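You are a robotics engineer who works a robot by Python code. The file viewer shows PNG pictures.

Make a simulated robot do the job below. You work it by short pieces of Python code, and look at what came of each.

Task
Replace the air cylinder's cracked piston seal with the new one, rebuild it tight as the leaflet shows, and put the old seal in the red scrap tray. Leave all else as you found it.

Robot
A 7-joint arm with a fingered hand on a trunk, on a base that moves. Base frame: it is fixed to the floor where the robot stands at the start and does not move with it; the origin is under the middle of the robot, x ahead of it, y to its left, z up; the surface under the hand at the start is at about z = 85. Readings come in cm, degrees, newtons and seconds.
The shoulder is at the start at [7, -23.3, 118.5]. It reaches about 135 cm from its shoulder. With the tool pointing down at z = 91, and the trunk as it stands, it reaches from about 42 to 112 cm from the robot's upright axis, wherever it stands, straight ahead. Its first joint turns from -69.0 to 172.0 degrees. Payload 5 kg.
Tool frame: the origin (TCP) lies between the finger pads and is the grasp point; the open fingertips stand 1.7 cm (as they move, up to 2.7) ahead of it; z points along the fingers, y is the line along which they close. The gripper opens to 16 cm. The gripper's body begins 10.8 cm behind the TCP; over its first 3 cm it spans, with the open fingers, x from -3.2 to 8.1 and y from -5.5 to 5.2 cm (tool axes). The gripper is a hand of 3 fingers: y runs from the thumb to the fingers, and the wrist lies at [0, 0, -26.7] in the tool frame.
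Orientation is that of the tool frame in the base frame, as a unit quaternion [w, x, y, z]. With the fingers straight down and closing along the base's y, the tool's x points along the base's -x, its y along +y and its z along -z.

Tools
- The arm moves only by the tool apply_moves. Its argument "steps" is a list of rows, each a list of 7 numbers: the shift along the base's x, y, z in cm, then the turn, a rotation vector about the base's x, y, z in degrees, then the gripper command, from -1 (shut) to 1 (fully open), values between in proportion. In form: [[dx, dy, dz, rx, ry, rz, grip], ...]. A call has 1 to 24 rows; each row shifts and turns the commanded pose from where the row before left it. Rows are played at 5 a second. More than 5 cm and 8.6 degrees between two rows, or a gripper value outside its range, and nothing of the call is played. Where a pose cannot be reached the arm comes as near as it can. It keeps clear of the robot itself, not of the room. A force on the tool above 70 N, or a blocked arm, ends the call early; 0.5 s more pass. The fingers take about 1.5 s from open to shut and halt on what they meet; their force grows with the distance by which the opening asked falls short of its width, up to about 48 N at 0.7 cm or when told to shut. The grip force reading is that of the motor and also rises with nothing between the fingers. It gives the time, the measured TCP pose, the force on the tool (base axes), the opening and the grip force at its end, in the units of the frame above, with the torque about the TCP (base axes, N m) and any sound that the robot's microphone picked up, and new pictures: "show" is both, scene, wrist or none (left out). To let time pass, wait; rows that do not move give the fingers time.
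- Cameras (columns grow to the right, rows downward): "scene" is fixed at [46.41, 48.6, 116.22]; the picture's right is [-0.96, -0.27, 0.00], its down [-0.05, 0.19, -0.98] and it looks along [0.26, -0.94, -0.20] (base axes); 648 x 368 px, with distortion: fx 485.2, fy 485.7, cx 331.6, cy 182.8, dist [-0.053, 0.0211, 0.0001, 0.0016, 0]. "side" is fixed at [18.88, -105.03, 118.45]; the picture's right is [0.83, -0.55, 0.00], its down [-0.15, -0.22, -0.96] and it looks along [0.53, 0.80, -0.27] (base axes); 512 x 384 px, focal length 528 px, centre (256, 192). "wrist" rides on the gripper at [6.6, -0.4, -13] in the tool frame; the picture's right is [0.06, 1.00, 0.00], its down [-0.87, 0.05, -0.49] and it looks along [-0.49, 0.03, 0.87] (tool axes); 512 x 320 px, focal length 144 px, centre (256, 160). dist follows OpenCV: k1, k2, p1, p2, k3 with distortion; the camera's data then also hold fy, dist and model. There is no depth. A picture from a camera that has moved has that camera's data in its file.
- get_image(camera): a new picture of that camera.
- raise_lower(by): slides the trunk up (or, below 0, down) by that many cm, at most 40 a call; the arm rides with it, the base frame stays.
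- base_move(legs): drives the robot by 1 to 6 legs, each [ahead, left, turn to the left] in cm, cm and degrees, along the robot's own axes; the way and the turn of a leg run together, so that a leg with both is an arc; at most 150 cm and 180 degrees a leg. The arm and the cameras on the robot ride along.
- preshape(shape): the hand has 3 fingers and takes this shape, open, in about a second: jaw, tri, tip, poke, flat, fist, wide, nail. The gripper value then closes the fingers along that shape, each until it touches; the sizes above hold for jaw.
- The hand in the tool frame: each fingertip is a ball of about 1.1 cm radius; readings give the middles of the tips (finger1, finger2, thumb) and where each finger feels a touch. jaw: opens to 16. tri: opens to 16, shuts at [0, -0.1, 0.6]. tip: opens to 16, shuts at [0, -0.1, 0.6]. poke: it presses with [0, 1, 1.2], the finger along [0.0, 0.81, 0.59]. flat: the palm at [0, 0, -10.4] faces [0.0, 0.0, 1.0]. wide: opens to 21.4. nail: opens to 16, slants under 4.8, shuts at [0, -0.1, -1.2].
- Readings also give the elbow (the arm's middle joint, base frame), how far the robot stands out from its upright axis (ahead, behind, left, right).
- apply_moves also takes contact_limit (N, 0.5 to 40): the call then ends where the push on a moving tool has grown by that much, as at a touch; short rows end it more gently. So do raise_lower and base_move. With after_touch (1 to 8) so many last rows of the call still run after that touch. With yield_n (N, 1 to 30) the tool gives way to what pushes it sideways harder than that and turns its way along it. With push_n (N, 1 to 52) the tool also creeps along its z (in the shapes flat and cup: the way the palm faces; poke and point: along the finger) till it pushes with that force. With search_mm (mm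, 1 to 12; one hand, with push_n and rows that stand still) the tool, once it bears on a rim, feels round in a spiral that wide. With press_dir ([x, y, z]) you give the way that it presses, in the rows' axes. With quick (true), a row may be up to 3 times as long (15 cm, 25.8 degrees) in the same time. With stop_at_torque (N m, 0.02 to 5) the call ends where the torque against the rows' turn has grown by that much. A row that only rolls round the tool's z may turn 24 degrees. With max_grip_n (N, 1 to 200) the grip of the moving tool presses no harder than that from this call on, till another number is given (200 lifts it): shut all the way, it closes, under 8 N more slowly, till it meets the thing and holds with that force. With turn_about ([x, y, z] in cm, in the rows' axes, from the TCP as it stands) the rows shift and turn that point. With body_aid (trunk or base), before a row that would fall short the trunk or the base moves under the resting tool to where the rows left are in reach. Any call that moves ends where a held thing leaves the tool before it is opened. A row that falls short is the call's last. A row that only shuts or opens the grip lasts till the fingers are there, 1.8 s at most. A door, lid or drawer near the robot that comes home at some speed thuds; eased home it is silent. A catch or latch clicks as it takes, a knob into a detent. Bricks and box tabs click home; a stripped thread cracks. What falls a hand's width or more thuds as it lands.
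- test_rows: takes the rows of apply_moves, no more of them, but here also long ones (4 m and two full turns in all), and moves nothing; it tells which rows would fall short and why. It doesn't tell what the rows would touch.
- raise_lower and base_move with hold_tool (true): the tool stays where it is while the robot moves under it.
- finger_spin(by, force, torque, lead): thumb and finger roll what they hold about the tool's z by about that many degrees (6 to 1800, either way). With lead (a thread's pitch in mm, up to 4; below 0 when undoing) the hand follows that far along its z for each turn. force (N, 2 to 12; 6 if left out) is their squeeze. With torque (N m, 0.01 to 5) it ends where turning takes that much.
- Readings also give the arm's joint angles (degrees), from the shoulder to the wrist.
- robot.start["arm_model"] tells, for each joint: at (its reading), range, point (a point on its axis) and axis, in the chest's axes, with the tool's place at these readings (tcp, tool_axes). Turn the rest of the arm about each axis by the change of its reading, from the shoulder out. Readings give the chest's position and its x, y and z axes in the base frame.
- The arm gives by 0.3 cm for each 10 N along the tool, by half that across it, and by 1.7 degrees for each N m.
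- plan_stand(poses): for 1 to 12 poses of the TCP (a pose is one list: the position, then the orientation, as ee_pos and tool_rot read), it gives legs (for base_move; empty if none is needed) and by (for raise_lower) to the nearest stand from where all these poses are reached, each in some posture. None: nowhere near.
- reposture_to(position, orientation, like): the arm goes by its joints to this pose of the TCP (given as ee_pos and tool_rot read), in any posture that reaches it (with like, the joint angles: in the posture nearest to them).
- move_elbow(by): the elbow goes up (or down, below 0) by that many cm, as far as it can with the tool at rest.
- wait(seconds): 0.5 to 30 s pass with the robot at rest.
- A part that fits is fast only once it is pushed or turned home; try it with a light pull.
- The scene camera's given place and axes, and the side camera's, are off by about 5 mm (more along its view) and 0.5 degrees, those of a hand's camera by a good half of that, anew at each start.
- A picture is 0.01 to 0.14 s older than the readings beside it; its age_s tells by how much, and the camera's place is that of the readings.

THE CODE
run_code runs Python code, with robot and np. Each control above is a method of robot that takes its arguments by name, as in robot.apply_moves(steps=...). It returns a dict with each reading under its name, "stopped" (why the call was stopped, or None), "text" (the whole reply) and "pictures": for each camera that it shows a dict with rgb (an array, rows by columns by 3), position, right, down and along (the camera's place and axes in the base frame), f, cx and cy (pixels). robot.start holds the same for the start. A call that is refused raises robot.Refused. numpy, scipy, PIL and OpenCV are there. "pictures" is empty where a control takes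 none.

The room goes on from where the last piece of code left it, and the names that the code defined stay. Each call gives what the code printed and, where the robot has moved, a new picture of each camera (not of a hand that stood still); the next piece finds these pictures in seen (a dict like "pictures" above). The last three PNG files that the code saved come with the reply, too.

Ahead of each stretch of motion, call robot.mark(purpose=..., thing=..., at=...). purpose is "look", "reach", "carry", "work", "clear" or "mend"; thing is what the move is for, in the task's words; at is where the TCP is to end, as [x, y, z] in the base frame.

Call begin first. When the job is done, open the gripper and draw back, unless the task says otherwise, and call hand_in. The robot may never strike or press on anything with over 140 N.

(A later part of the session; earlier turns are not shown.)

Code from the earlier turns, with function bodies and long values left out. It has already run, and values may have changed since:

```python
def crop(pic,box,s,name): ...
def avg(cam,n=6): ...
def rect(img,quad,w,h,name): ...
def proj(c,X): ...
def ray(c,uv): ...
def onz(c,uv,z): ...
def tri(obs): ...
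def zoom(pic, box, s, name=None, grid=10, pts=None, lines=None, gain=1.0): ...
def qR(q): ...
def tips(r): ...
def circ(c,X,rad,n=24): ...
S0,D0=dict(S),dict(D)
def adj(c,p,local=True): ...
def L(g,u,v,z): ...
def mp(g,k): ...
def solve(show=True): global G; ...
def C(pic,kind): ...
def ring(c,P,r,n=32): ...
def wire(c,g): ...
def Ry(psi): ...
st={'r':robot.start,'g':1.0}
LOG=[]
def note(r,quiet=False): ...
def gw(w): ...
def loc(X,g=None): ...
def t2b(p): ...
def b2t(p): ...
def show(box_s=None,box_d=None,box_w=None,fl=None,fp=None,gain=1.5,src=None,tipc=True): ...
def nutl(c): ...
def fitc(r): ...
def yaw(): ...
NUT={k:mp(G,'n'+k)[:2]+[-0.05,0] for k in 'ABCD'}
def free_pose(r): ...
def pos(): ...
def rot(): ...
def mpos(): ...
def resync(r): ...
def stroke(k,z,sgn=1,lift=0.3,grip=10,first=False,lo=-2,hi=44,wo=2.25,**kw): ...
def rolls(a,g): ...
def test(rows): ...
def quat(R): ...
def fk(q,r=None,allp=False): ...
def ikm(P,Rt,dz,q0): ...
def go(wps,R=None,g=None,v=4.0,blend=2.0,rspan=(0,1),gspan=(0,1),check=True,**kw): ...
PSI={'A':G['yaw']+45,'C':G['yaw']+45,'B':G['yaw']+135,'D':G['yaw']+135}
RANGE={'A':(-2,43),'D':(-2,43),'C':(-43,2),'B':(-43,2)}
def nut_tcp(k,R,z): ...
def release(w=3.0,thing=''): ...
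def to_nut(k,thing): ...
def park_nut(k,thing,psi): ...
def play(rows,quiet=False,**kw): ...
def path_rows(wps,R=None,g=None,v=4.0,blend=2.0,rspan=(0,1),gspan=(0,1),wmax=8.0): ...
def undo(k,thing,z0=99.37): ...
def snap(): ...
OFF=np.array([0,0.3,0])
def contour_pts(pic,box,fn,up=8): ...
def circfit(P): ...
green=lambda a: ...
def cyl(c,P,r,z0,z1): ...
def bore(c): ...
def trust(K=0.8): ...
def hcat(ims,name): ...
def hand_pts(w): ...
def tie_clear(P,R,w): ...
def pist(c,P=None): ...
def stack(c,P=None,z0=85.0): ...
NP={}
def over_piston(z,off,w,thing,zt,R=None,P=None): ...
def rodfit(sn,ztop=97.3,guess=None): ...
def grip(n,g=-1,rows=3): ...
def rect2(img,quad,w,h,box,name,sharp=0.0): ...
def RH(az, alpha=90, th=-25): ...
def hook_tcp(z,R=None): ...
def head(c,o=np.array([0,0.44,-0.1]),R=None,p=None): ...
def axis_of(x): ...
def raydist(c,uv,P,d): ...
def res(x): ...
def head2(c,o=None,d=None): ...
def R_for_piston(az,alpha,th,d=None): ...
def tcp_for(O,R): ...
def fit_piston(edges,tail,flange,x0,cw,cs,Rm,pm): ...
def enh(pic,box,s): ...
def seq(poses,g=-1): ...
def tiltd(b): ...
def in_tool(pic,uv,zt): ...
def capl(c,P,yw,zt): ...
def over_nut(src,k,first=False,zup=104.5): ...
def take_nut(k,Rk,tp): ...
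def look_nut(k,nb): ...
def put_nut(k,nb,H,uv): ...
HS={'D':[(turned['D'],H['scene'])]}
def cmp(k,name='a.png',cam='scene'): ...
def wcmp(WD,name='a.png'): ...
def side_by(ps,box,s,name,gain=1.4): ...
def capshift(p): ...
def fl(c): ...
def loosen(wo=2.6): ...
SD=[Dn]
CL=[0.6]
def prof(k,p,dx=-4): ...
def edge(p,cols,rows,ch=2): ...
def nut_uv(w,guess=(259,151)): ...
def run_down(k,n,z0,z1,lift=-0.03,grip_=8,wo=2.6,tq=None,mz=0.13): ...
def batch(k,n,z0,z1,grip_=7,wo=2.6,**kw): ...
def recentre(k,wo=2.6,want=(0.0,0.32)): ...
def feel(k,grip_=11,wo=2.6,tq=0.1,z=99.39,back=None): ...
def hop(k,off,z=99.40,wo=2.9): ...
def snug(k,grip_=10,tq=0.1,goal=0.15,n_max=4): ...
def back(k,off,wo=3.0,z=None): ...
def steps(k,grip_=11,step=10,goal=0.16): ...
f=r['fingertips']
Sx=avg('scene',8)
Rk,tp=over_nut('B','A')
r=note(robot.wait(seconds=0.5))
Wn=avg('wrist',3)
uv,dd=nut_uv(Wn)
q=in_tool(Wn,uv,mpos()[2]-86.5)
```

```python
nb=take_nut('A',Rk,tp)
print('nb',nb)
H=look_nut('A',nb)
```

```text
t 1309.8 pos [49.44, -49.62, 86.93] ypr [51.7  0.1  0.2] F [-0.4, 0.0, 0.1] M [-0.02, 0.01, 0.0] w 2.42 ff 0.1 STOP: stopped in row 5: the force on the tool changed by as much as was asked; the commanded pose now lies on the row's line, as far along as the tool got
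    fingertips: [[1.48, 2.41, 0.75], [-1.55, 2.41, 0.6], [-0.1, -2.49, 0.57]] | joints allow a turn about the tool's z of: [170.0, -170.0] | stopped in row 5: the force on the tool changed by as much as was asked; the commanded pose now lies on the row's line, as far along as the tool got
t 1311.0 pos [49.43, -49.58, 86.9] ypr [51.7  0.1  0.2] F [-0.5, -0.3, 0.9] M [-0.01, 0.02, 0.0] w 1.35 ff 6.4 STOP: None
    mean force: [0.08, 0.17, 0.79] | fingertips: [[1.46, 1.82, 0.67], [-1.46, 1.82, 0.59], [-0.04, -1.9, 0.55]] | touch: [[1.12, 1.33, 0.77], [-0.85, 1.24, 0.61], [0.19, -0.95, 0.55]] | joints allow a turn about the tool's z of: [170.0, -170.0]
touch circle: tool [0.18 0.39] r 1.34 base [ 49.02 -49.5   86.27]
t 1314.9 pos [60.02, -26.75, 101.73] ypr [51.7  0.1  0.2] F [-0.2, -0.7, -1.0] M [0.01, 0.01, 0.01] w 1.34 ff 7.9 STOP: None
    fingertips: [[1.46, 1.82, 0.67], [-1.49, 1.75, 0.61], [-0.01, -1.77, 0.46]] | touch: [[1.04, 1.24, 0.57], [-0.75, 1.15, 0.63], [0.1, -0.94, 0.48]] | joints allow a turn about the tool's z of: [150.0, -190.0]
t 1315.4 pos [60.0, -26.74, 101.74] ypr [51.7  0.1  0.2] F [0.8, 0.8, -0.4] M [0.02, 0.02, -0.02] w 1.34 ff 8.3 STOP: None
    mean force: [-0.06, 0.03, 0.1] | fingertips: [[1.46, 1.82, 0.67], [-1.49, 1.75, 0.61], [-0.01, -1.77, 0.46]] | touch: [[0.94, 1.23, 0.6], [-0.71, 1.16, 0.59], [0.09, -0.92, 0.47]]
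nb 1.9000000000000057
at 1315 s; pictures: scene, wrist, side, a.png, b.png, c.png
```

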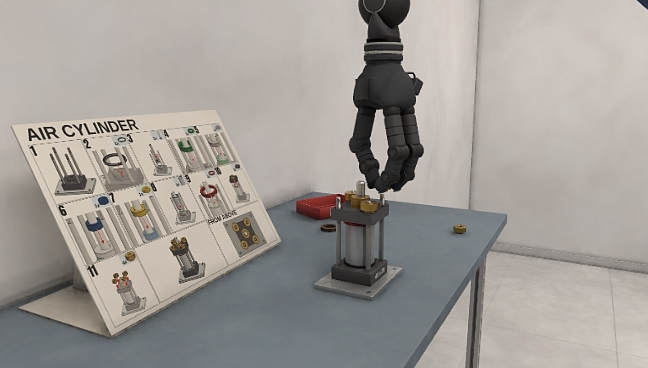

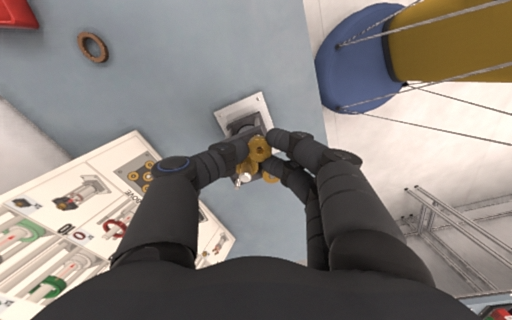

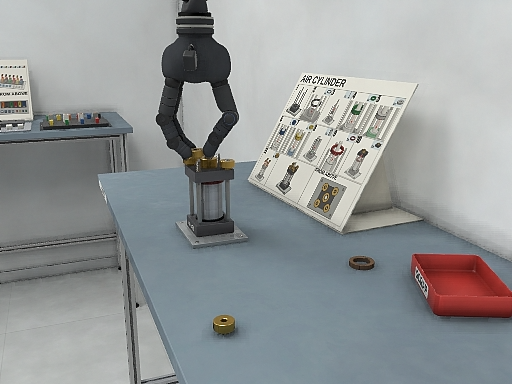

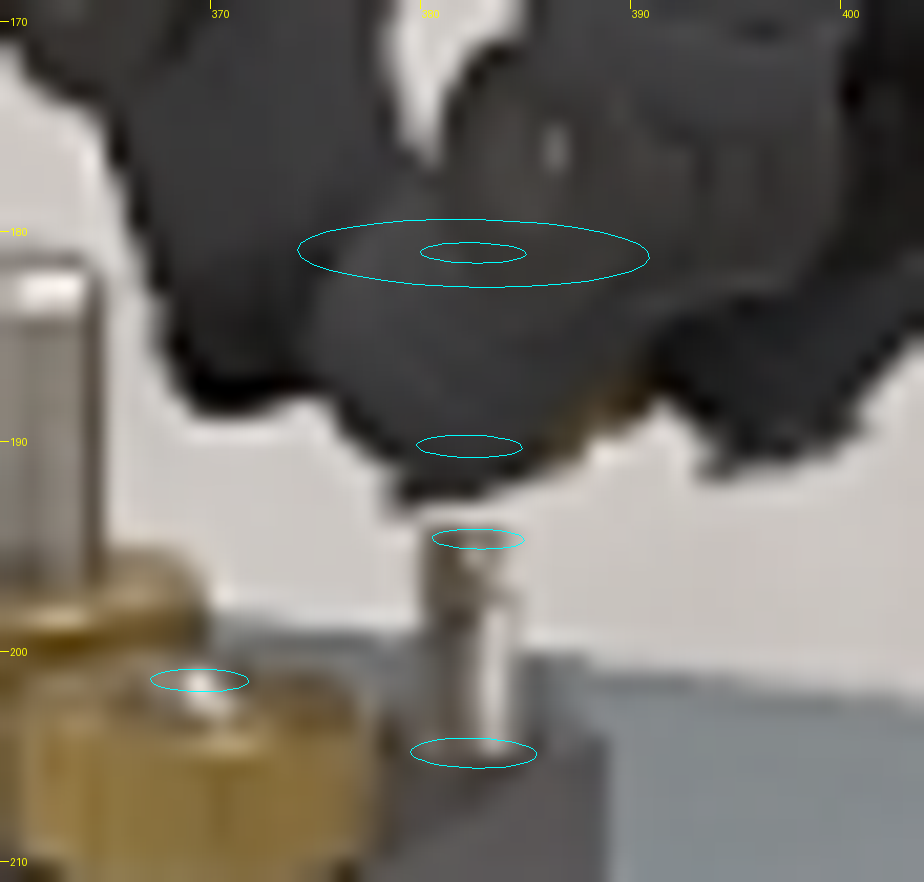

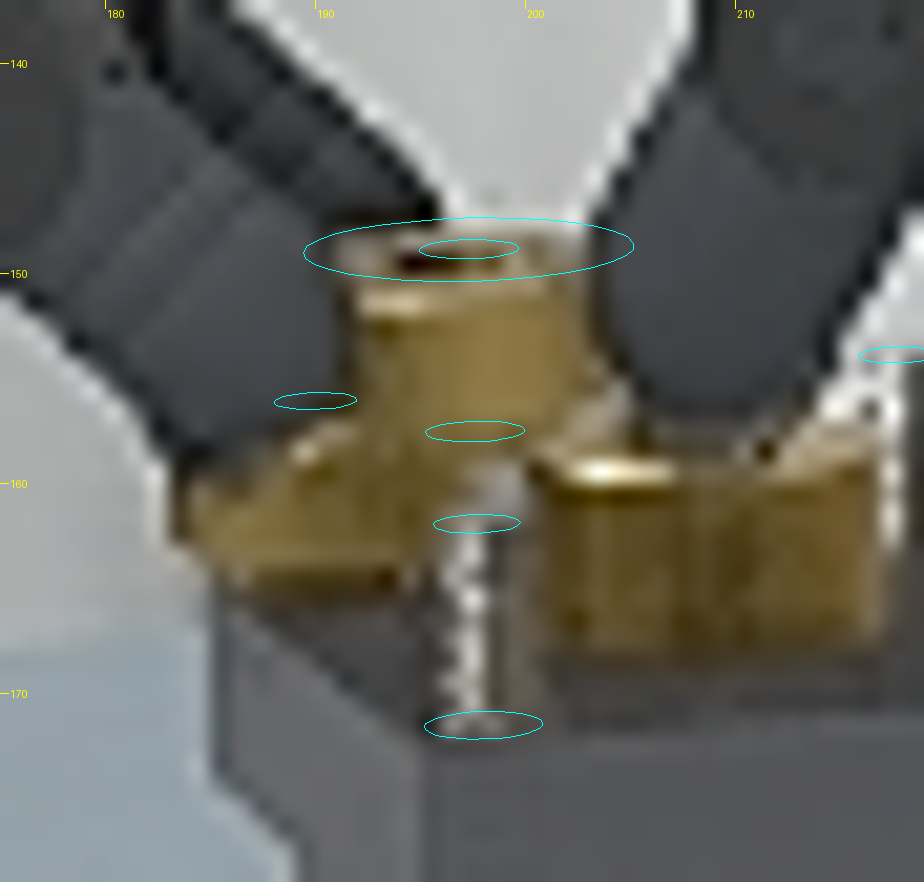

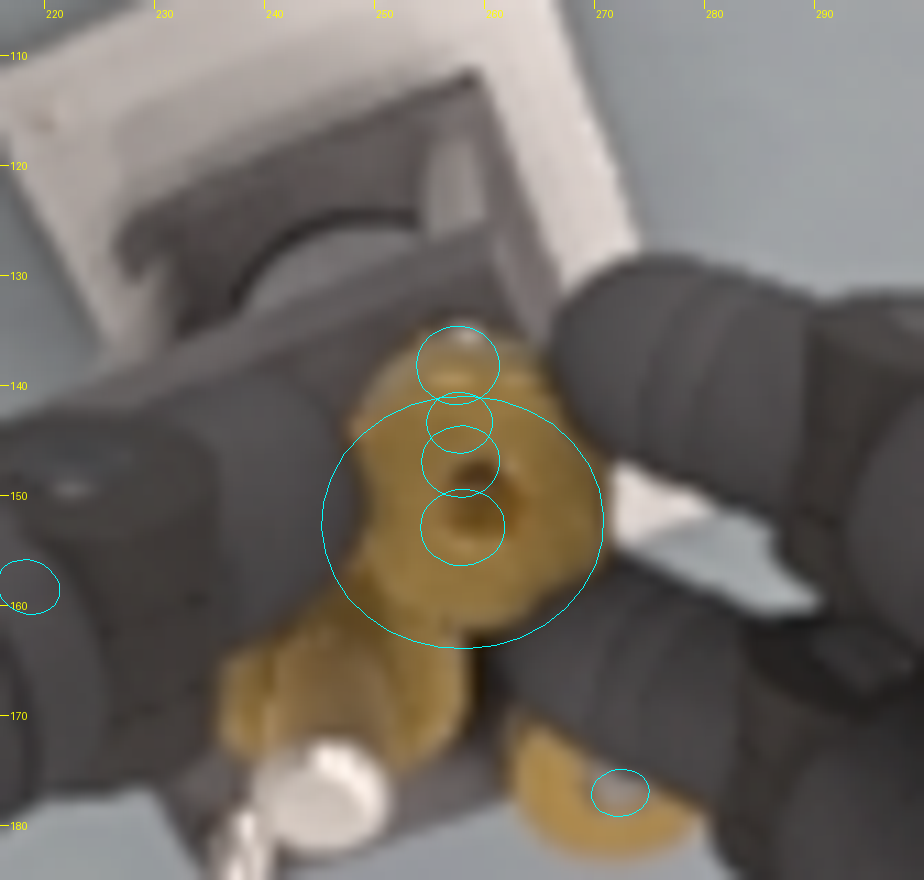

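```python
NUT['A']=np.array(NUT['A'],float)+[0.03,0]
q=put_nut('A',nb,H,(259.7,150.3))
H=look_nut('A',nb)
```

```text
nut in tool [0.02 0.4  0.4 ]
shift [ 0.06 -0.14 -0.25]
t 1317.7 pos [60.1, -26.85, 99.74] ypr [51.7  0.   0.3] F [0.3, 1.4, -0.4] M [0.02, 0.01, 0.05] w 1.35 ff 7.9 STOP: stopped in row 8: the force on the tool changed by as much as was asked; the commanded pose now lies on the row's line, as far along as the tool got
    fingertips: [[1.46, 1.82, 0.67], [-1.49, 1.75, 0.61], [-0.01, -1.77, 0.46]] | touch: [[1.06, 1.18, 0.75], [-0.88, 1.15, 0.6], [0.22, -0.96, 0.49]] | joints allow a turn about the tool's z of: [150.0, -190.0] | stopped in row 8: the force on the tool changed by as much as was asked; the commanded pose now lies on the row's line, as far along as the tool got
nut bottom 97.83999999999999
at 1318 s; pictures: scene, wrist, side, a.png, b.png, c.png
```

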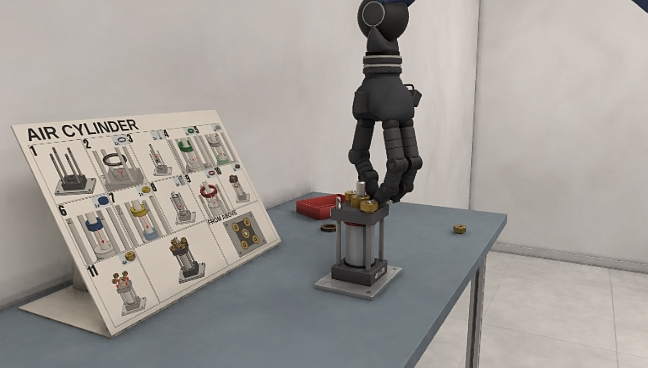

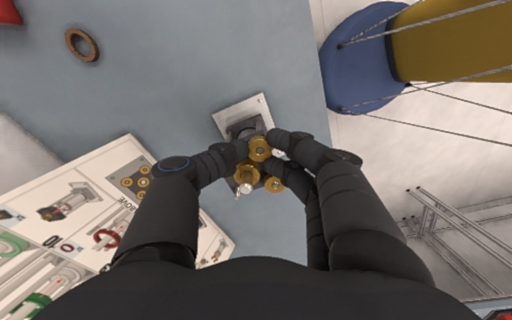

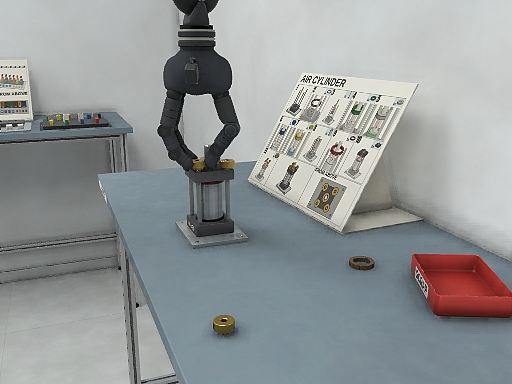

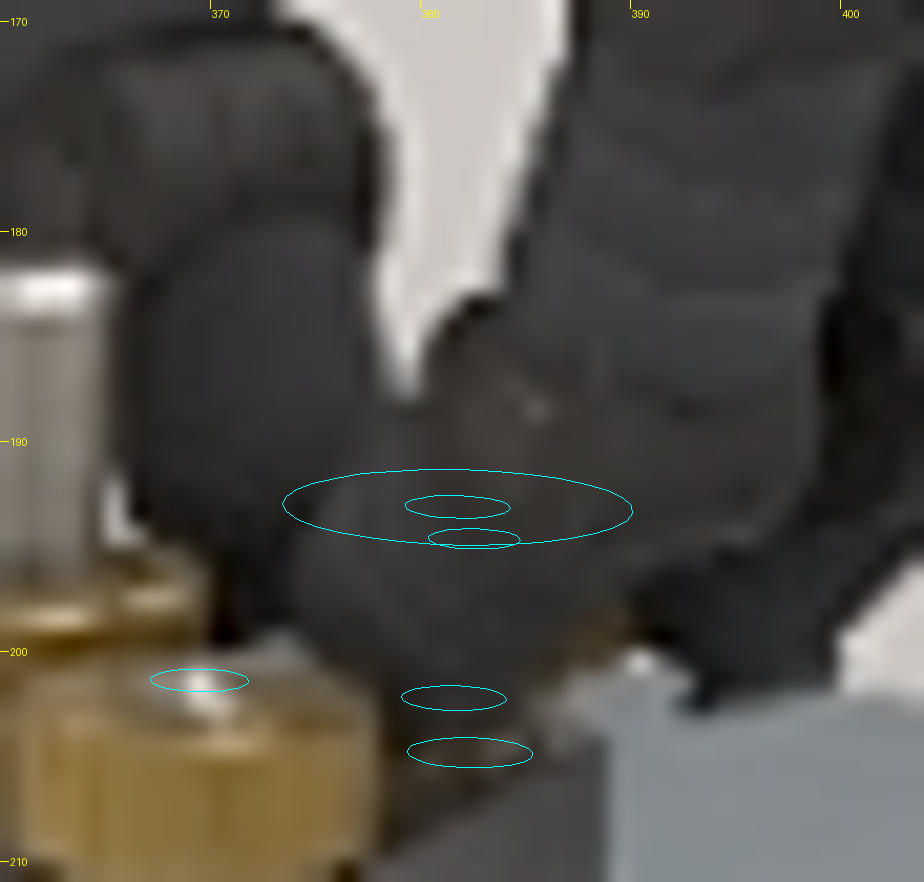

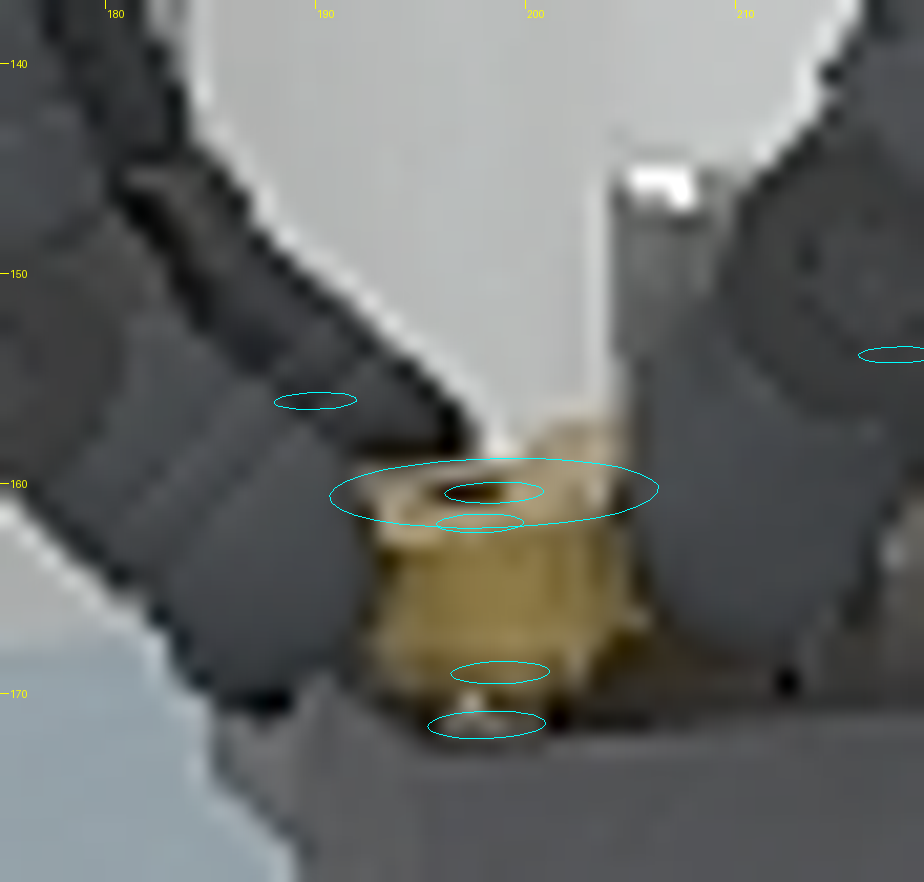

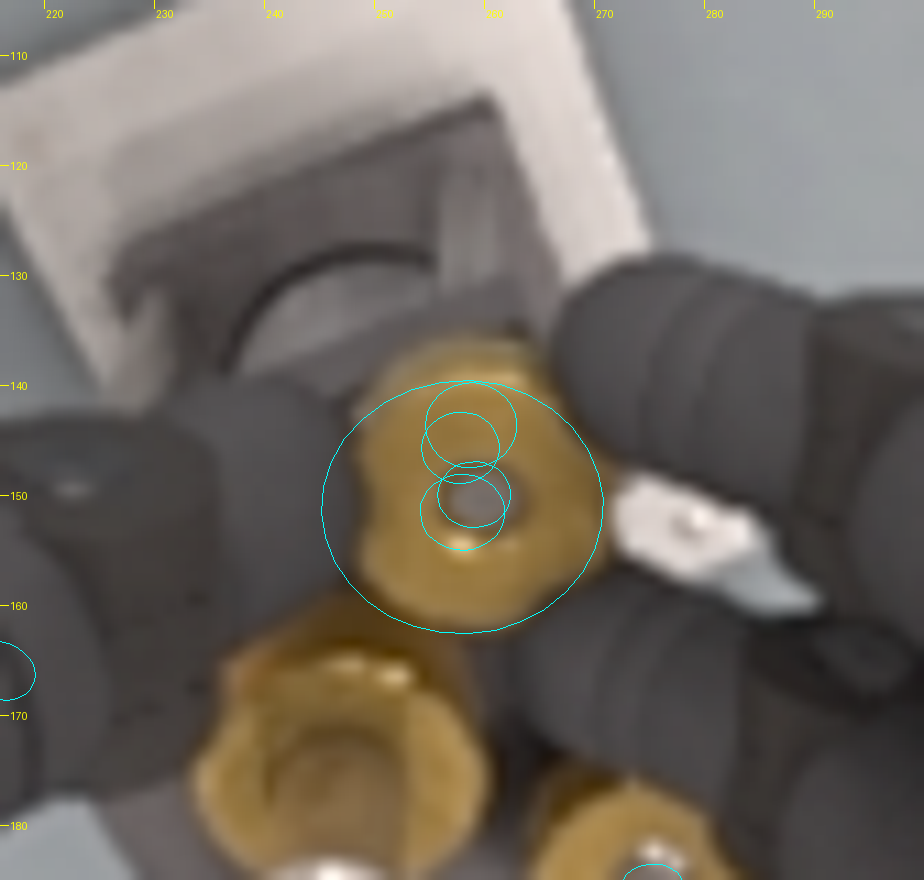

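```python
HS['A']=[(0,H['scene'])]; SD.append(H['side']); CL[0]=0.04
robot.mark(purpose='work',thing='brass nut on tie rod',at=[59.95,-26.85,99.4])
r=stroke('A',99.7,sgn=-1,lift=-0.1,grip=8,first=True,lo=-2,hi=40,wo=2.55)
r=batch('A',12,99.60,99.46,grip_=8,wo=2.6)
for p in [D0]+SD[-2:]: print(np.round(p['rgb'][157:174,195:202].astype(float).mean((1,2))))
```

```text
A t 1318.9 turned -21 c [ 59.88 -26.64  99.72] yaw -2.0 F [1.0, -8.0, 12.9] Mz 0.13 w 1.45 ff 8.0 tz [1.03, 1.3, None]  
A t 1324.6 turned -63 c [ 59.79 -26.61  99.5 ] yaw -2.1 F [-0.7, -1.9, 0.2] Mz 0.03 w 1.64 ff 6.7 tz [0.56, 0.65, 0.47]  
      tips y 1.81 1.81 -1.98
A t 1328.3 turned -105 c [ 59.76 -26.64  99.55] yaw -2.0 F [0.4, 0.3, 1.4] Mz 0.04 w 1.61 ff 5.3 tz [0.54, 0.6, 0.44]  
      tips y 1.81 1.81 -1.91
A t 1332.0 turned -147 c [ 59.74 -26.62  99.56] yaw -2.1 F [1.0, -2.0, -0.3] Mz 0.02 w 1.44 ff 6.6 tz [0.59, 0.68, 0.5]  
      tips y 1.81 1.65 -1.92
A t 1336.0 turned -189 c [ 59.75 -26.62  99.55] yaw -2.0 F [1.5, -2.4, 0.8] Mz 0.0 w 1.6 ff 8.2 tz [0.57, 0.53, 0.46]  
      tips y 1.81 1.75 -1.8
A t 1339.8 turned -231 c [ 59.73 -26.69  99.53] yaw -2.0 F [-1.8, 1.3, -0.5] Mz -0.01 w 1.54 ff 8.2 tz [0.61, 0.58, 0.51]  
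      tips y 1.81 1.93 -1.8
A t 1343.6 turned -273 c [ 59.74 -26.66  99.53] yaw -2.0 F [1.1, 0.3, 0.7] Mz 0.03 w 1.52 ff 5.5 tz [0.6, 0.57, 0.39]  
      tips y 1.7 1.83 -1.96
A t 1347.7 turned -315 c [ 59.74 -26.65  99.52] yaw -2.0 F [2.0, 1.4, -0.2] Mz 0.01 w 1.61 ff 7.5 tz [0.59, 0.63, 0.32]  
      tips y 1.7 1.67 -1.98
A t 1351.4 turned -357 c [ 59.75 -26.66  99.5 ] yaw -2.0 F [1.3, 0.4, 0.8] Mz 0.04 w 1.88 ff 8.3 tz [0.57, 0.48, 0.47]  
      tips y 1.81 1.84 -1.98
A t 1355.5 turned -399 c [ 59.71 -26.65  99.46] yaw -2.0 F [-0.5, -1.5, 1.8] Mz 0.01 w 1.62 ff 5.2 tz [0.63, 0.6, 0.57]  
      tips y 1.63 1.88 -2.01
A t 1359.5 turned -441 c [ 59.73 -26.68  99.45] yaw -2.0 F [0.8, -2.4, 0.9] Mz 0.04 w 1.6 ff 7.6 tz [0.67, 0.56, 0.58]  
      tips y 1.63 1.83 -2.01
A t 1363.5 turned -483 c [ 59.72 -26.66  99.47] yaw -2.0 F [2.9, 1.1, 0.1] Mz 0.02 w 1.45 ff 7.8 tz [0.57, 0.71, 0.43]  
      tips y 1.79 1.69 -2.01
A t 1367.3 turned -525 c [ 59.73 -26.66  99.45] yaw -2.0 F [1.7, -1.4, -0.6] Mz 0.0 w 1.51 ff 8.0 tz [0.66, 0.53, 0.53]  
      tips y 1.79 1.73 -1.91
nut in tool [258.32 150.96] [24.6 24.8] [-0.16  0.21  0.52]
[131. 117.  98.  80. 129. 120. 126. 134.  90.  96.  96.  97. 103.  69.  60.  51.  62.]
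[104. 100. 108.  67. 115.  91.  77.  81.  82.  83.  89.  66.  58.  41.  46.  41.  64.]
[113. 102.  53. 127. 106. 102.  85.  78.  80.  80.  80.  87.  63.  54.  51.  39.  57.]
at 1368 s; pictures: scene, wrist, side, a.png, b.png
```

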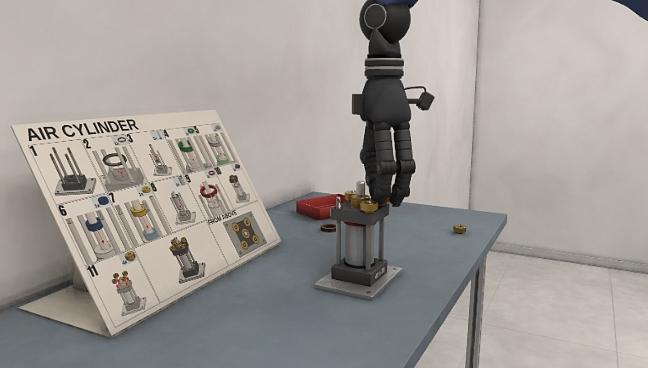

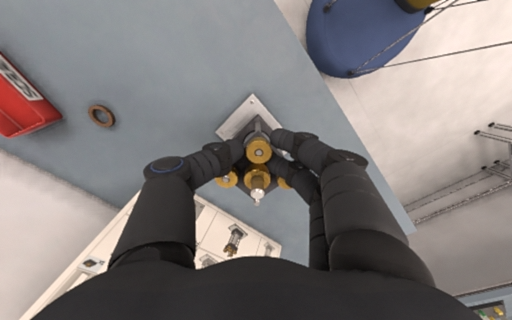

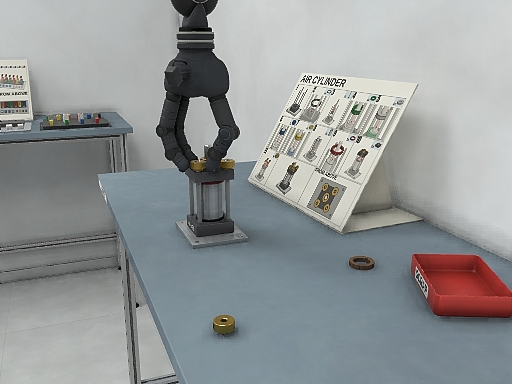

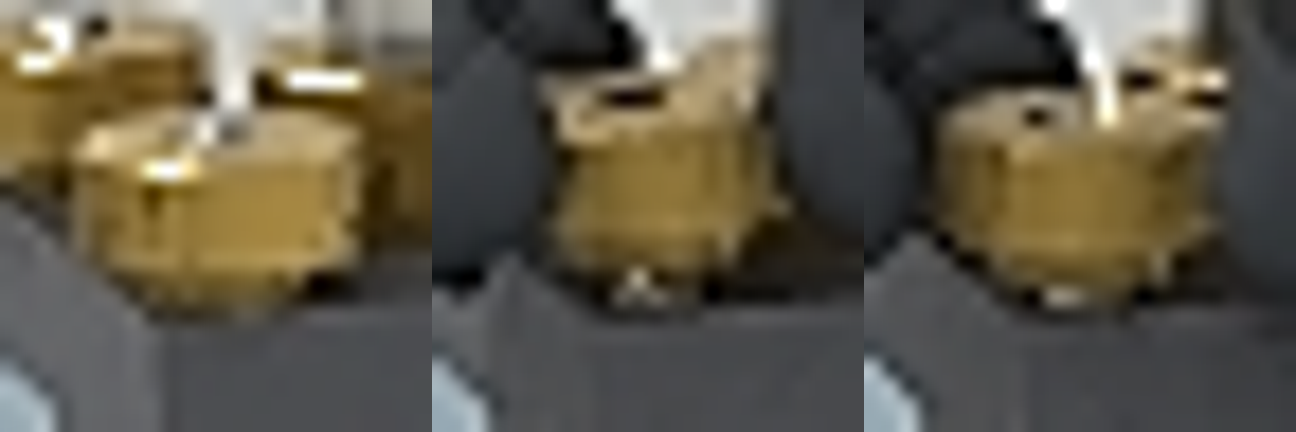

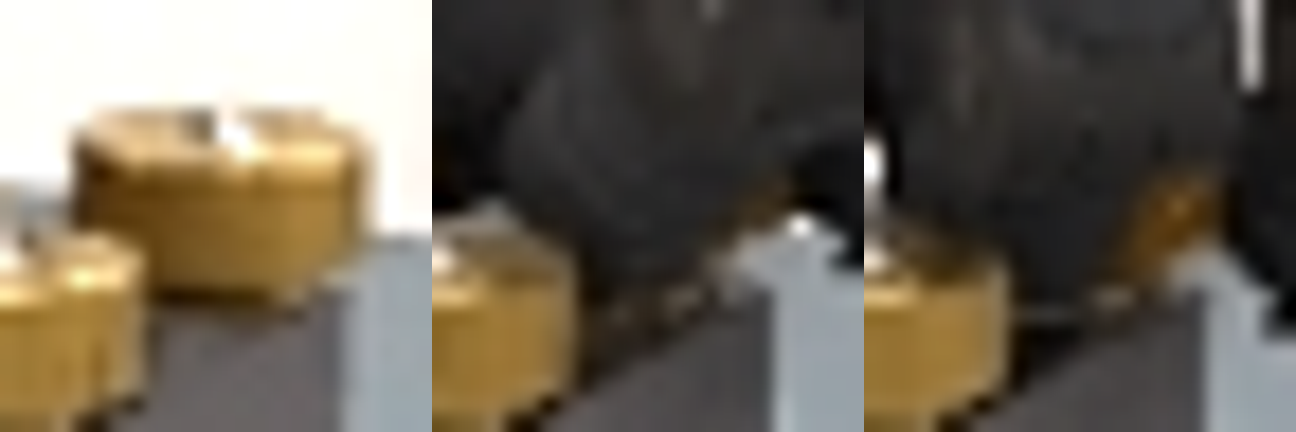

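```python
r=batch('A',14,99.45,99.38,grip_=8,wo=2.6)
for p in [D0]+SD[-2:]: print(np.round(p['rgb'][157:174,195:202].astype(float).mean((1,2))))
```

```text
A t 1371.2 turned -567 c [ 59.73 -26.62  99.45] yaw -2.0 F [1.6, -1.4, -0.4] Mz 0.04 w 1.56 ff 5.7 tz [0.61, 0.6, 0.48]  
      tips y 1.84 1.91 -1.9
A t 1374.9 turned -609 c [ 59.73 -26.62  99.44] yaw -2.1 F [-0.2, 1.1, -0.5] Mz 0.04 w 1.44 ff 6.3 tz [0.62, 0.54, 0.5]  
      tips y 1.48 1.69 -1.9
A t 1378.7 turned -651 c [ 59.75 -26.62  99.42] yaw -2.1 F [0.2, 0.0, 1.7] Mz 0.03 w 1.65 ff 7.6 tz [0.59, 0.6, 0.42]  
      tips y 1.76 1.83 -1.86
A t 1382.3 turned -693 c [ 59.74 -26.69  99.4 ] yaw -2.0 F [-0.2, 2.8, 0.4] Mz 0.02 w 1.56 ff 7.9 tz [0.65, 0.58, 0.53]  
      tips y 1.76 1.83 -1.91
A t 1386.0 turned -735 c [ 59.72 -26.68  99.38] yaw -2.0 F [-3.3, 1.0, -0.9] Mz 0.02 w 1.75 ff 7.0 tz [0.58, 0.61, 0.43]  
      tips y 1.66 1.89 -1.91
A t 1390.0 turned -777 c [ 59.74 -26.69  99.4 ] yaw -2.1 F [2.0, -0.9, 0.8] Mz 0.04 w 1.52 ff 8.0 tz [0.62, 0.58, 0.47]  
      tips y 1.85 1.8 -1.86
A t 1393.6 turned -819 c [ 59.75 -26.69  99.39] yaw -2.0 F [2.7, 0.9, -0.9] Mz 0.03 w 1.64 ff 8.0 tz [0.61, 0.54, 0.37]  
      tips y 1.85 1.7 -1.89
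A t 1397.7 turned -861 c [ 59.75 -26.6   99.45] yaw -1.9 F [2.7, 1.3, 18.2] Mz 0.02 w 1.39 ff 7.6 tz [None, 1.8, None]  
      tips y 1.76 1.38 -1.51
nut in tool [257.22 151.21] [23.6 24.5] [-0.16  0.12  0.49]
[131. 117.  98.  80. 129. 120. 126. 134.  90.  96.  96.  97. 103.  69.  60.  51.  62.]
[113. 102.  53. 127. 106. 102.  85.  78.  80.  80.  80.  87.  63.  54.  51.  39.  57.]
[111. 107.  85.  97. 108. 116.  96.  74.  77.  79.  79.  81.  80.  56.  46.  39.  55.]
at 1399 s; pictures: scene, wrist, side, a.png, b.png
```

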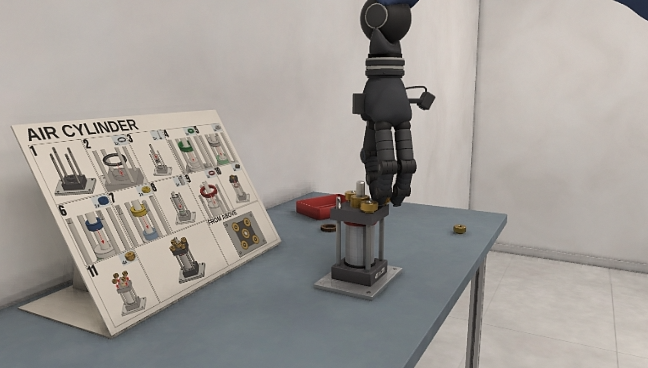

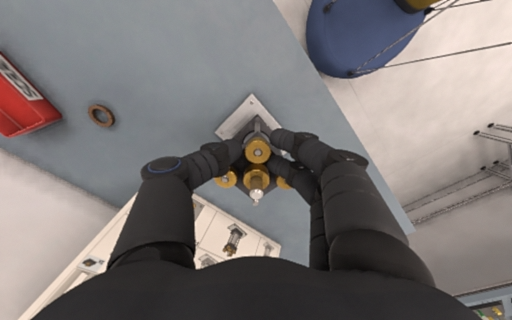

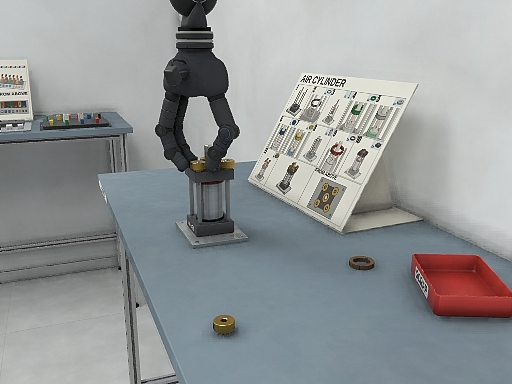

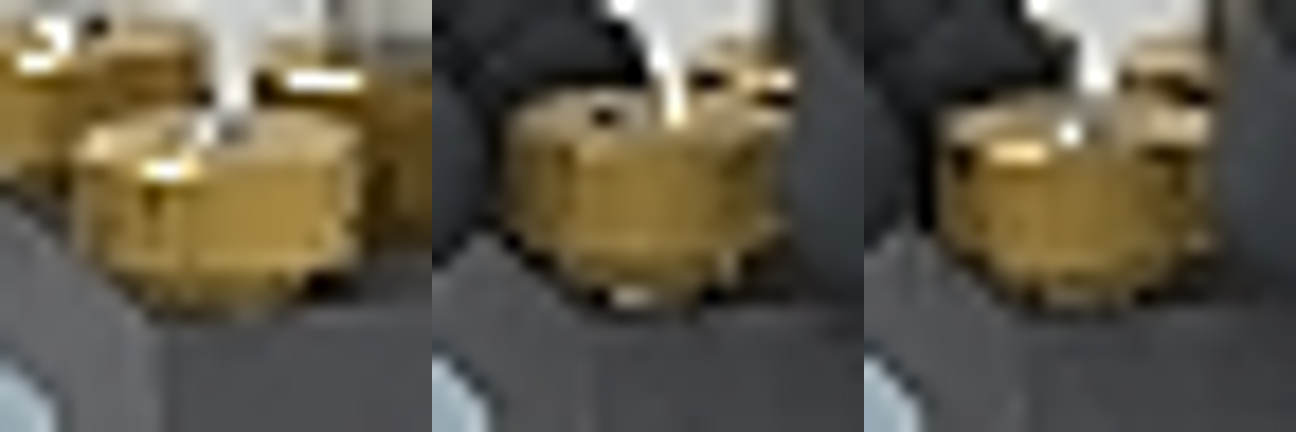

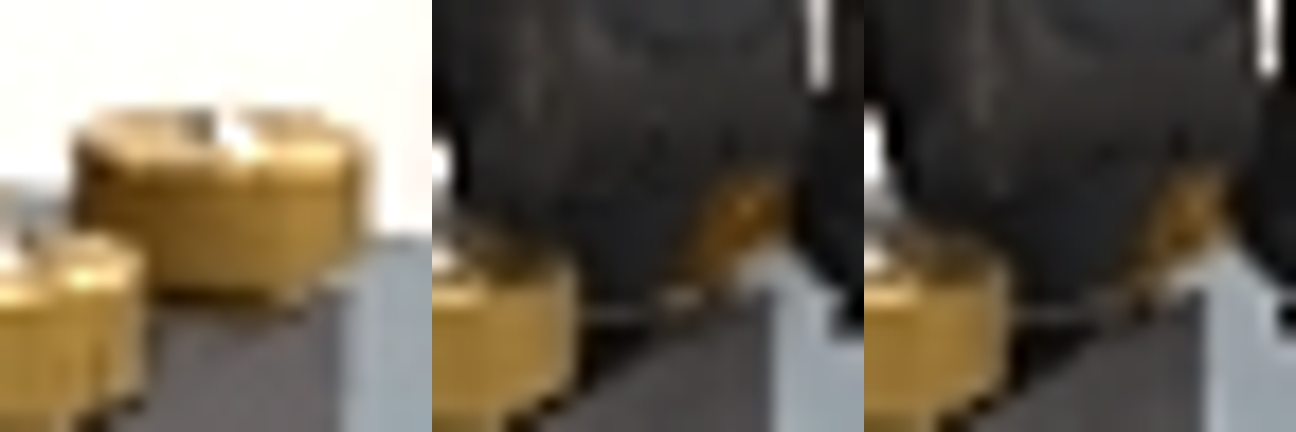

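```python
NUT['A']=NUT['A']+[0.07,-0.04]
r=batch('A',12,99.42,99.40,grip_=8,wo=2.6)
for p in [D0]+SD[-2:]: print(np.round(p['rgb'][157:174,195:202].astype(float).mean((1,2))))
```

```text
A t 1402.3 turned -903 c [ 59.69 -26.67  99.42] yaw -2.1 F [0.5, 0.1, -0.9] Mz 0.02 w 1.58 ff 7.6 tz [0.59, 0.62, 0.56]  
      tips y 1.81 1.84 -1.85
A t 1406.5 turned -945 c [ 59.72 -26.7   99.4 ] yaw -2.1 F [-4.5, 0.2, 0.6] Mz 0.04 w 1.72 ff 7.9 tz [0.57, 0.62, 0.42]  
      tips y 1.56 1.88 -1.88
A t 1410.1 turned -987 c [ 59.78 -26.66  99.41] yaw -2.0 F [-1.5, -0.2, 0.3] Mz 0.06 w 1.55 ff 8.2 tz [0.57, 0.57, 0.35]  
      tips y 1.79 1.84 -1.88
A t 1414.1 turned -1029 c [ 59.81 -26.68  99.41] yaw -2.0 F [-1.1, 0.3, 0.3] Mz 0.01 w 1.33 ff 5.8 tz [0.7, 0.7, 0.52]  
      tips y 1.82 1.92 -1.86
A t 1418.4 turned -1071 c [ 59.81 -26.72  99.4 ] yaw -2.0 F [0.7, 1.4, 1.4] Mz 0.03 w 1.72 ff 5.8 tz [0.6, 0.61, 0.4]  
      tips y 1.89 2.0 -1.77
A t 1422.4 turned -1113 c [ 59.81 -26.71  99.42] yaw -1.9 F [-0.4, 0.9, 0.3] Mz 0.04 w 1.67 ff 7.8 tz [0.52, 0.65, 0.37]  
      tips y 1.89 1.9 -1.77
A t 1426.1 turned -1155 c [ 59.79 -26.7   99.4 ] yaw -2.1 F [-0.5, -1.9, -0.6] Mz 0.03 w 1.7 ff 5.5 tz [0.56, 0.57, 0.4]  
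      tips y 1.73 1.81 -1.92
A t 1430.2 turned -1197 c [ 59.82 -26.68  99.4 ] yaw -1.9 F [1.0, -3.4, 20.0] Mz 0.05 w 1.58 ff 8.4 tz []  
      tips y 1.65 1.32 -1.45
A t 1434.0 turned -1239 c [ 59.77 -26.7   99.4 ] yaw -2.0 F [1.2, -1.0, -0.9] Mz 0.01 w 1.5 ff 7.9 tz [0.64, 0.53, 0.46]  
      tips y 1.82 1.94 -1.92
A t 1438.2 turned -1281 c [ 59.78 -26.7   99.39] yaw -2.0 F [0.1, 0.2, 0.4] Mz 0.0 w 1.56 ff 5.8 tz [0.6, 0.73, 0.54]  
      tips y 1.82 1.94 -1.92
A t 1442.2 turned -1323 c [ 59.79 -26.71  99.44] yaw -2.0 F [1.0, -0.4, -0.9] Mz 0.03 w 1.56 ff 6.1 tz [0.66, 0.6, 0.44]  
      tips y 1.83 1.85 -1.74
A t 1446.2 turned -1365 c [ 59.82 -26.7   99.4 ] yaw -2.1 F [0.5, -0.1, 0.3] Mz 0.07 w 1.55 ff 7.9 tz [0.66, 0.57, 0.51]  
      tips y 1.82 1.85 -1.74
nut in tool [258.71 150.03] [23.7 24.7] [0.04 0.28 0.38]
[131. 117.  98.  80. 129. 120. 126. 134.  90.  96.  96.  97. 103.  69.  60.  51.  62.]
[111. 107.  85.  97. 108. 116.  96.  74.  77.  79.  79.  81.  80.  56.  46.  39.  55.]
[109. 103.  58.  44. 102.  95. 113. 113.  70.  77.  77.  79.  84.  75.  43.  36.  53.]
at 1458 s; pictures: scene, wrist, side, a.png, b.png
```

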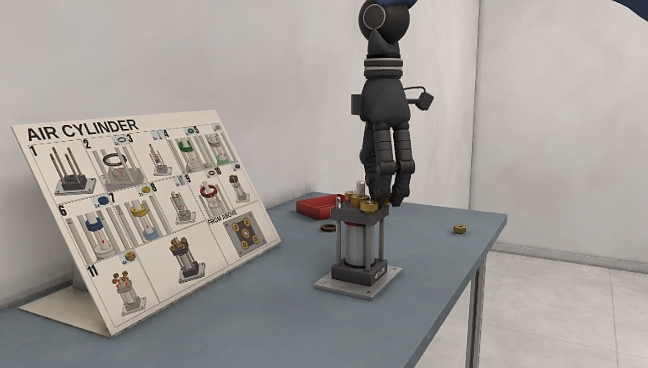

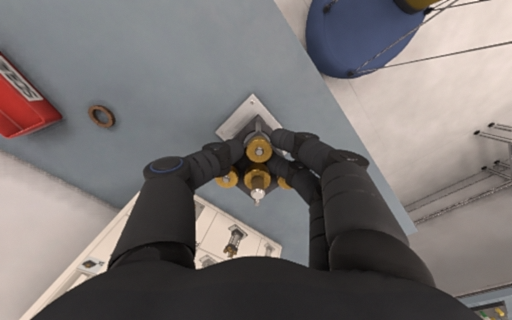

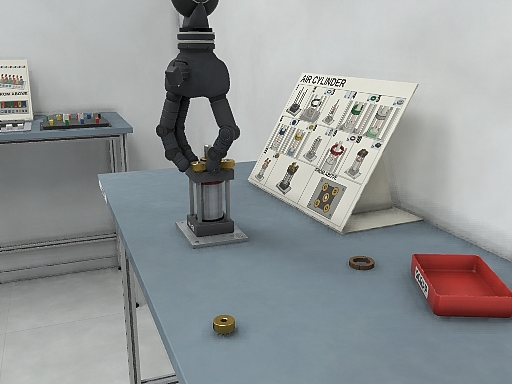

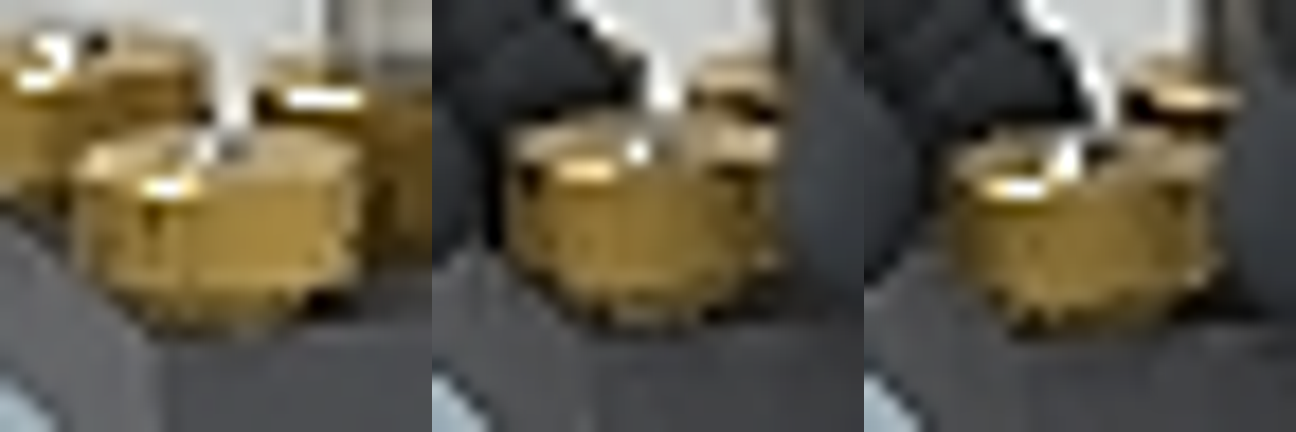

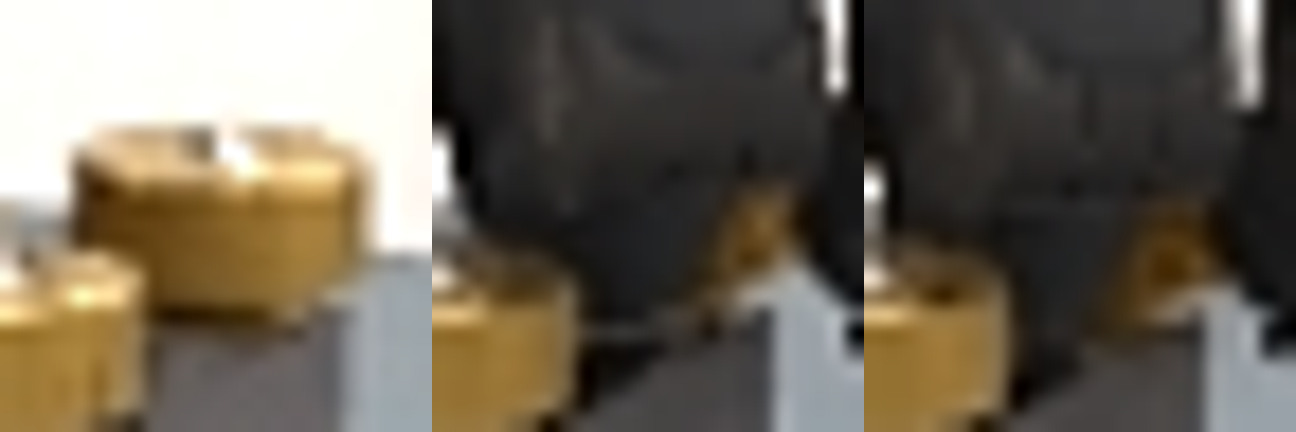

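```python
r=run_down('A',2,99.40,99.40,lift=-0.01,grip_=10,wo=2.6,mz=0.085)
f=r['fingertips']
if min(f[0][1],f[1][1])>0.6:
    r=back('A',32,wo=2.7,z=99.40); print(r['force'],r['ee_pos'])
    r=steps('A',12,step=12)
    f=r['fingertips']
    if min(f[0][1],f[1][1])>0.5: r=loosen()
SD.append(avg('side',8))
for p in [D0]+SD[-2:]: print(np.round(p['rgb'][157:174,195:202].astype(float).mean((1,2))))
side_by([D0]+SD[-2:],(186,154,210,178),18,'a.png',1.2)
```

```text
A t 1460.6 turned -1407 c [ 59.81 -26.71  99.41] yaw -2.1 F [-3.2, -1.4, 1.5] Mz 0.08 w 1.69 ff 10.5 tz [0.53, 0.46, 0.5]  
      tips y 1.75 1.85 -1.92
A t 1464.7 turned -1449 c [ 59.79 -26.66  99.34] yaw -2.0 F [0.2, -2.5, 1.4] Mz 0.08 w 1.57 ff 10.1 tz [0.61, 0.59, 0.43]  
      tips y 1.75 1.85 -1.95
[0.2, 0.8, 0.6] [60.04, -26.79, 99.47]
gripped [-1.1, 1.1, 0.5] [0.01, 0.0, -0.04] 11.8 [1.9, 1.72, -1.77] [[1.11, 1.25, 0.63], [-0.78, 1.35, 0.62], [0.08, -0.83, 0.43]]
yaw 20.1 [0.7, 1.1, 1.1] [0.03, 0.0, 0.09] 12.0 [1.79, 1.86, -1.77] [[0.9, 1.18, 0.64], [-0.84, 1.24, 0.56], [-0.04, -0.86, 0.41]]  []
yaw 8.1 [-2.4, -2.2, 0.4] [0.01, 0.0, 0.13] 11.7 [1.58, 1.84, -1.77] [[0.81, 1.2, 0.46], [-1.11, 1.2, 0.65], [-0.08, -0.89, 0.35]]  []
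yaw -1.8 [-5.6, -3.4, 0.2] [0.01, -0.01, 0.2] 11.7 [1.58, 2.02, -1.77] [[0.79, 1.23, 0.44], [-1.0, 1.39, 0.6], [0.05, -0.9, 0.4]]  []
[131. 117.  98.  80. 129. 120. 126. 134.  90.  96.  96.  97. 103.  69.  60.  51.  62.]
[109. 103.  58.  44. 102.  95. 113. 113.  70.  77.  77.  79.  84.  75.  43.  36.  53.]
[106. 105.  65.  64. 100.  86.  96. 120.  68.  75.  79.  79.  83.  72.  46.  43.  52.]
at 1473 s; pictures: scene, wrist, side, a.png
```

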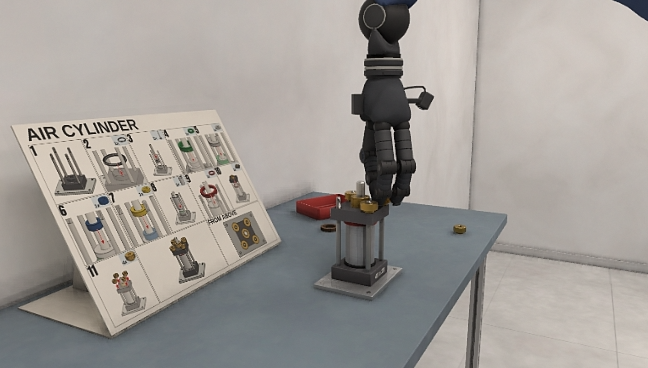

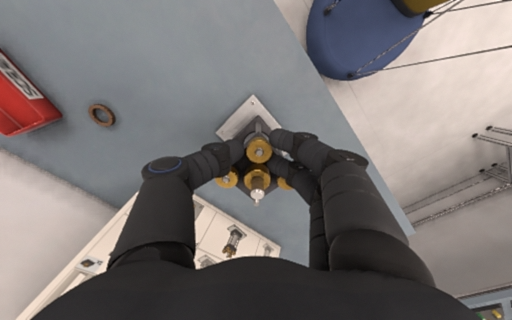

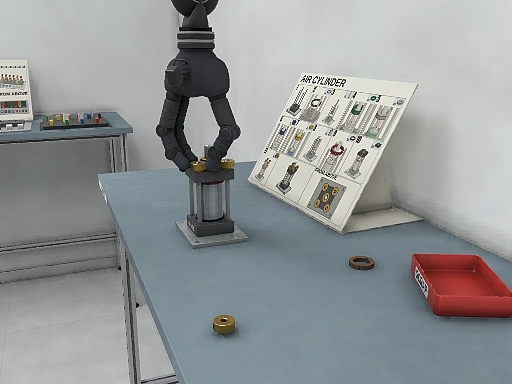

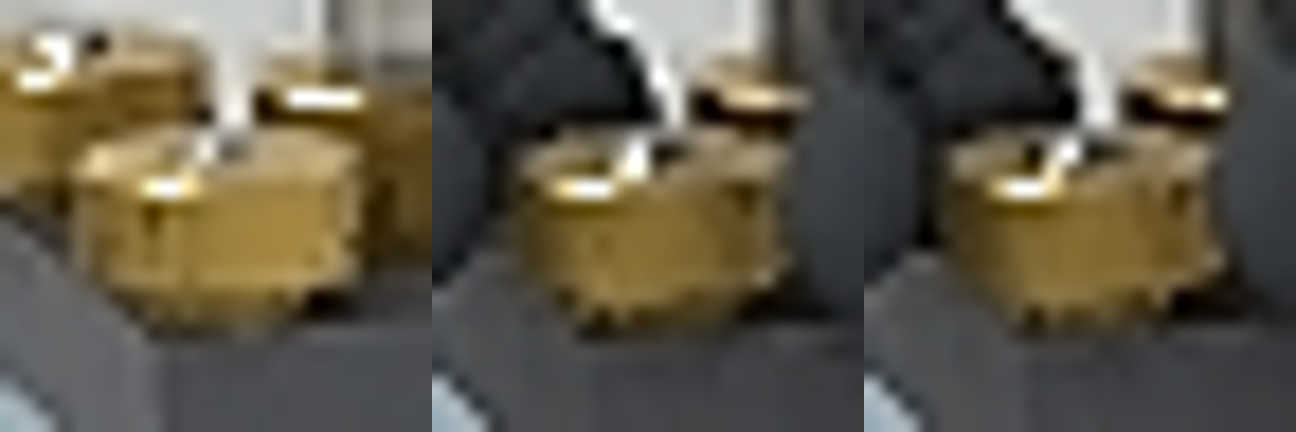

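```python
trust(0.5)
Rk,tp=over_nut('D','C')
r=note(robot.wait(seconds=0.5))
Wn=avg('wrist',3)
zoom(Wn,(216,105,300,185),11,'c.png',gain=1.2,lines=[ring(C(Wn,'w'),np.r_[NP['D'][:2],86.5],1.33),ring(C(Wn,'w'),np.r_[NP['D'][:2],86.5],0.4)])
print(tp,pos(),mpos())
```

```text
t 1476.9 pos [47.65, -56.07, 88.77] ypr [12.4  0.1 -0.1] F [-0.6, -0.2, 0.6] M [0.02, 0.04, 0.02] w 2.54 ff 0.0 STOP: None
    fingertips: [[1.48, 2.44, 0.72], [-1.48, 2.43, 0.62], [0.02, -2.61, 0.55]] | joints allow a turn about the tool's z of: [140.0, -200.0]
t 1477.4 pos [47.66, -56.07, 88.79] ypr [12.4  0.  -0.1] F [-0.6, 0.4, -0.1] M [-0.01, 0.01, 0.02] w 2.54 ff 0.1 STOP: None
    mean force: [-0.11, -0.13, 0.12] | fingertips: [[1.48, 2.44, 0.72], [-1.48, 2.43, 0.62], [0.02, -2.61, 0.55]]
[ 47.7  -56.05  86.88] [ 47.7  -56.05  88.69] [ 47.66 -56.07  88.79]
at 1477 s; pictures: scene, wrist, side, c.png
```

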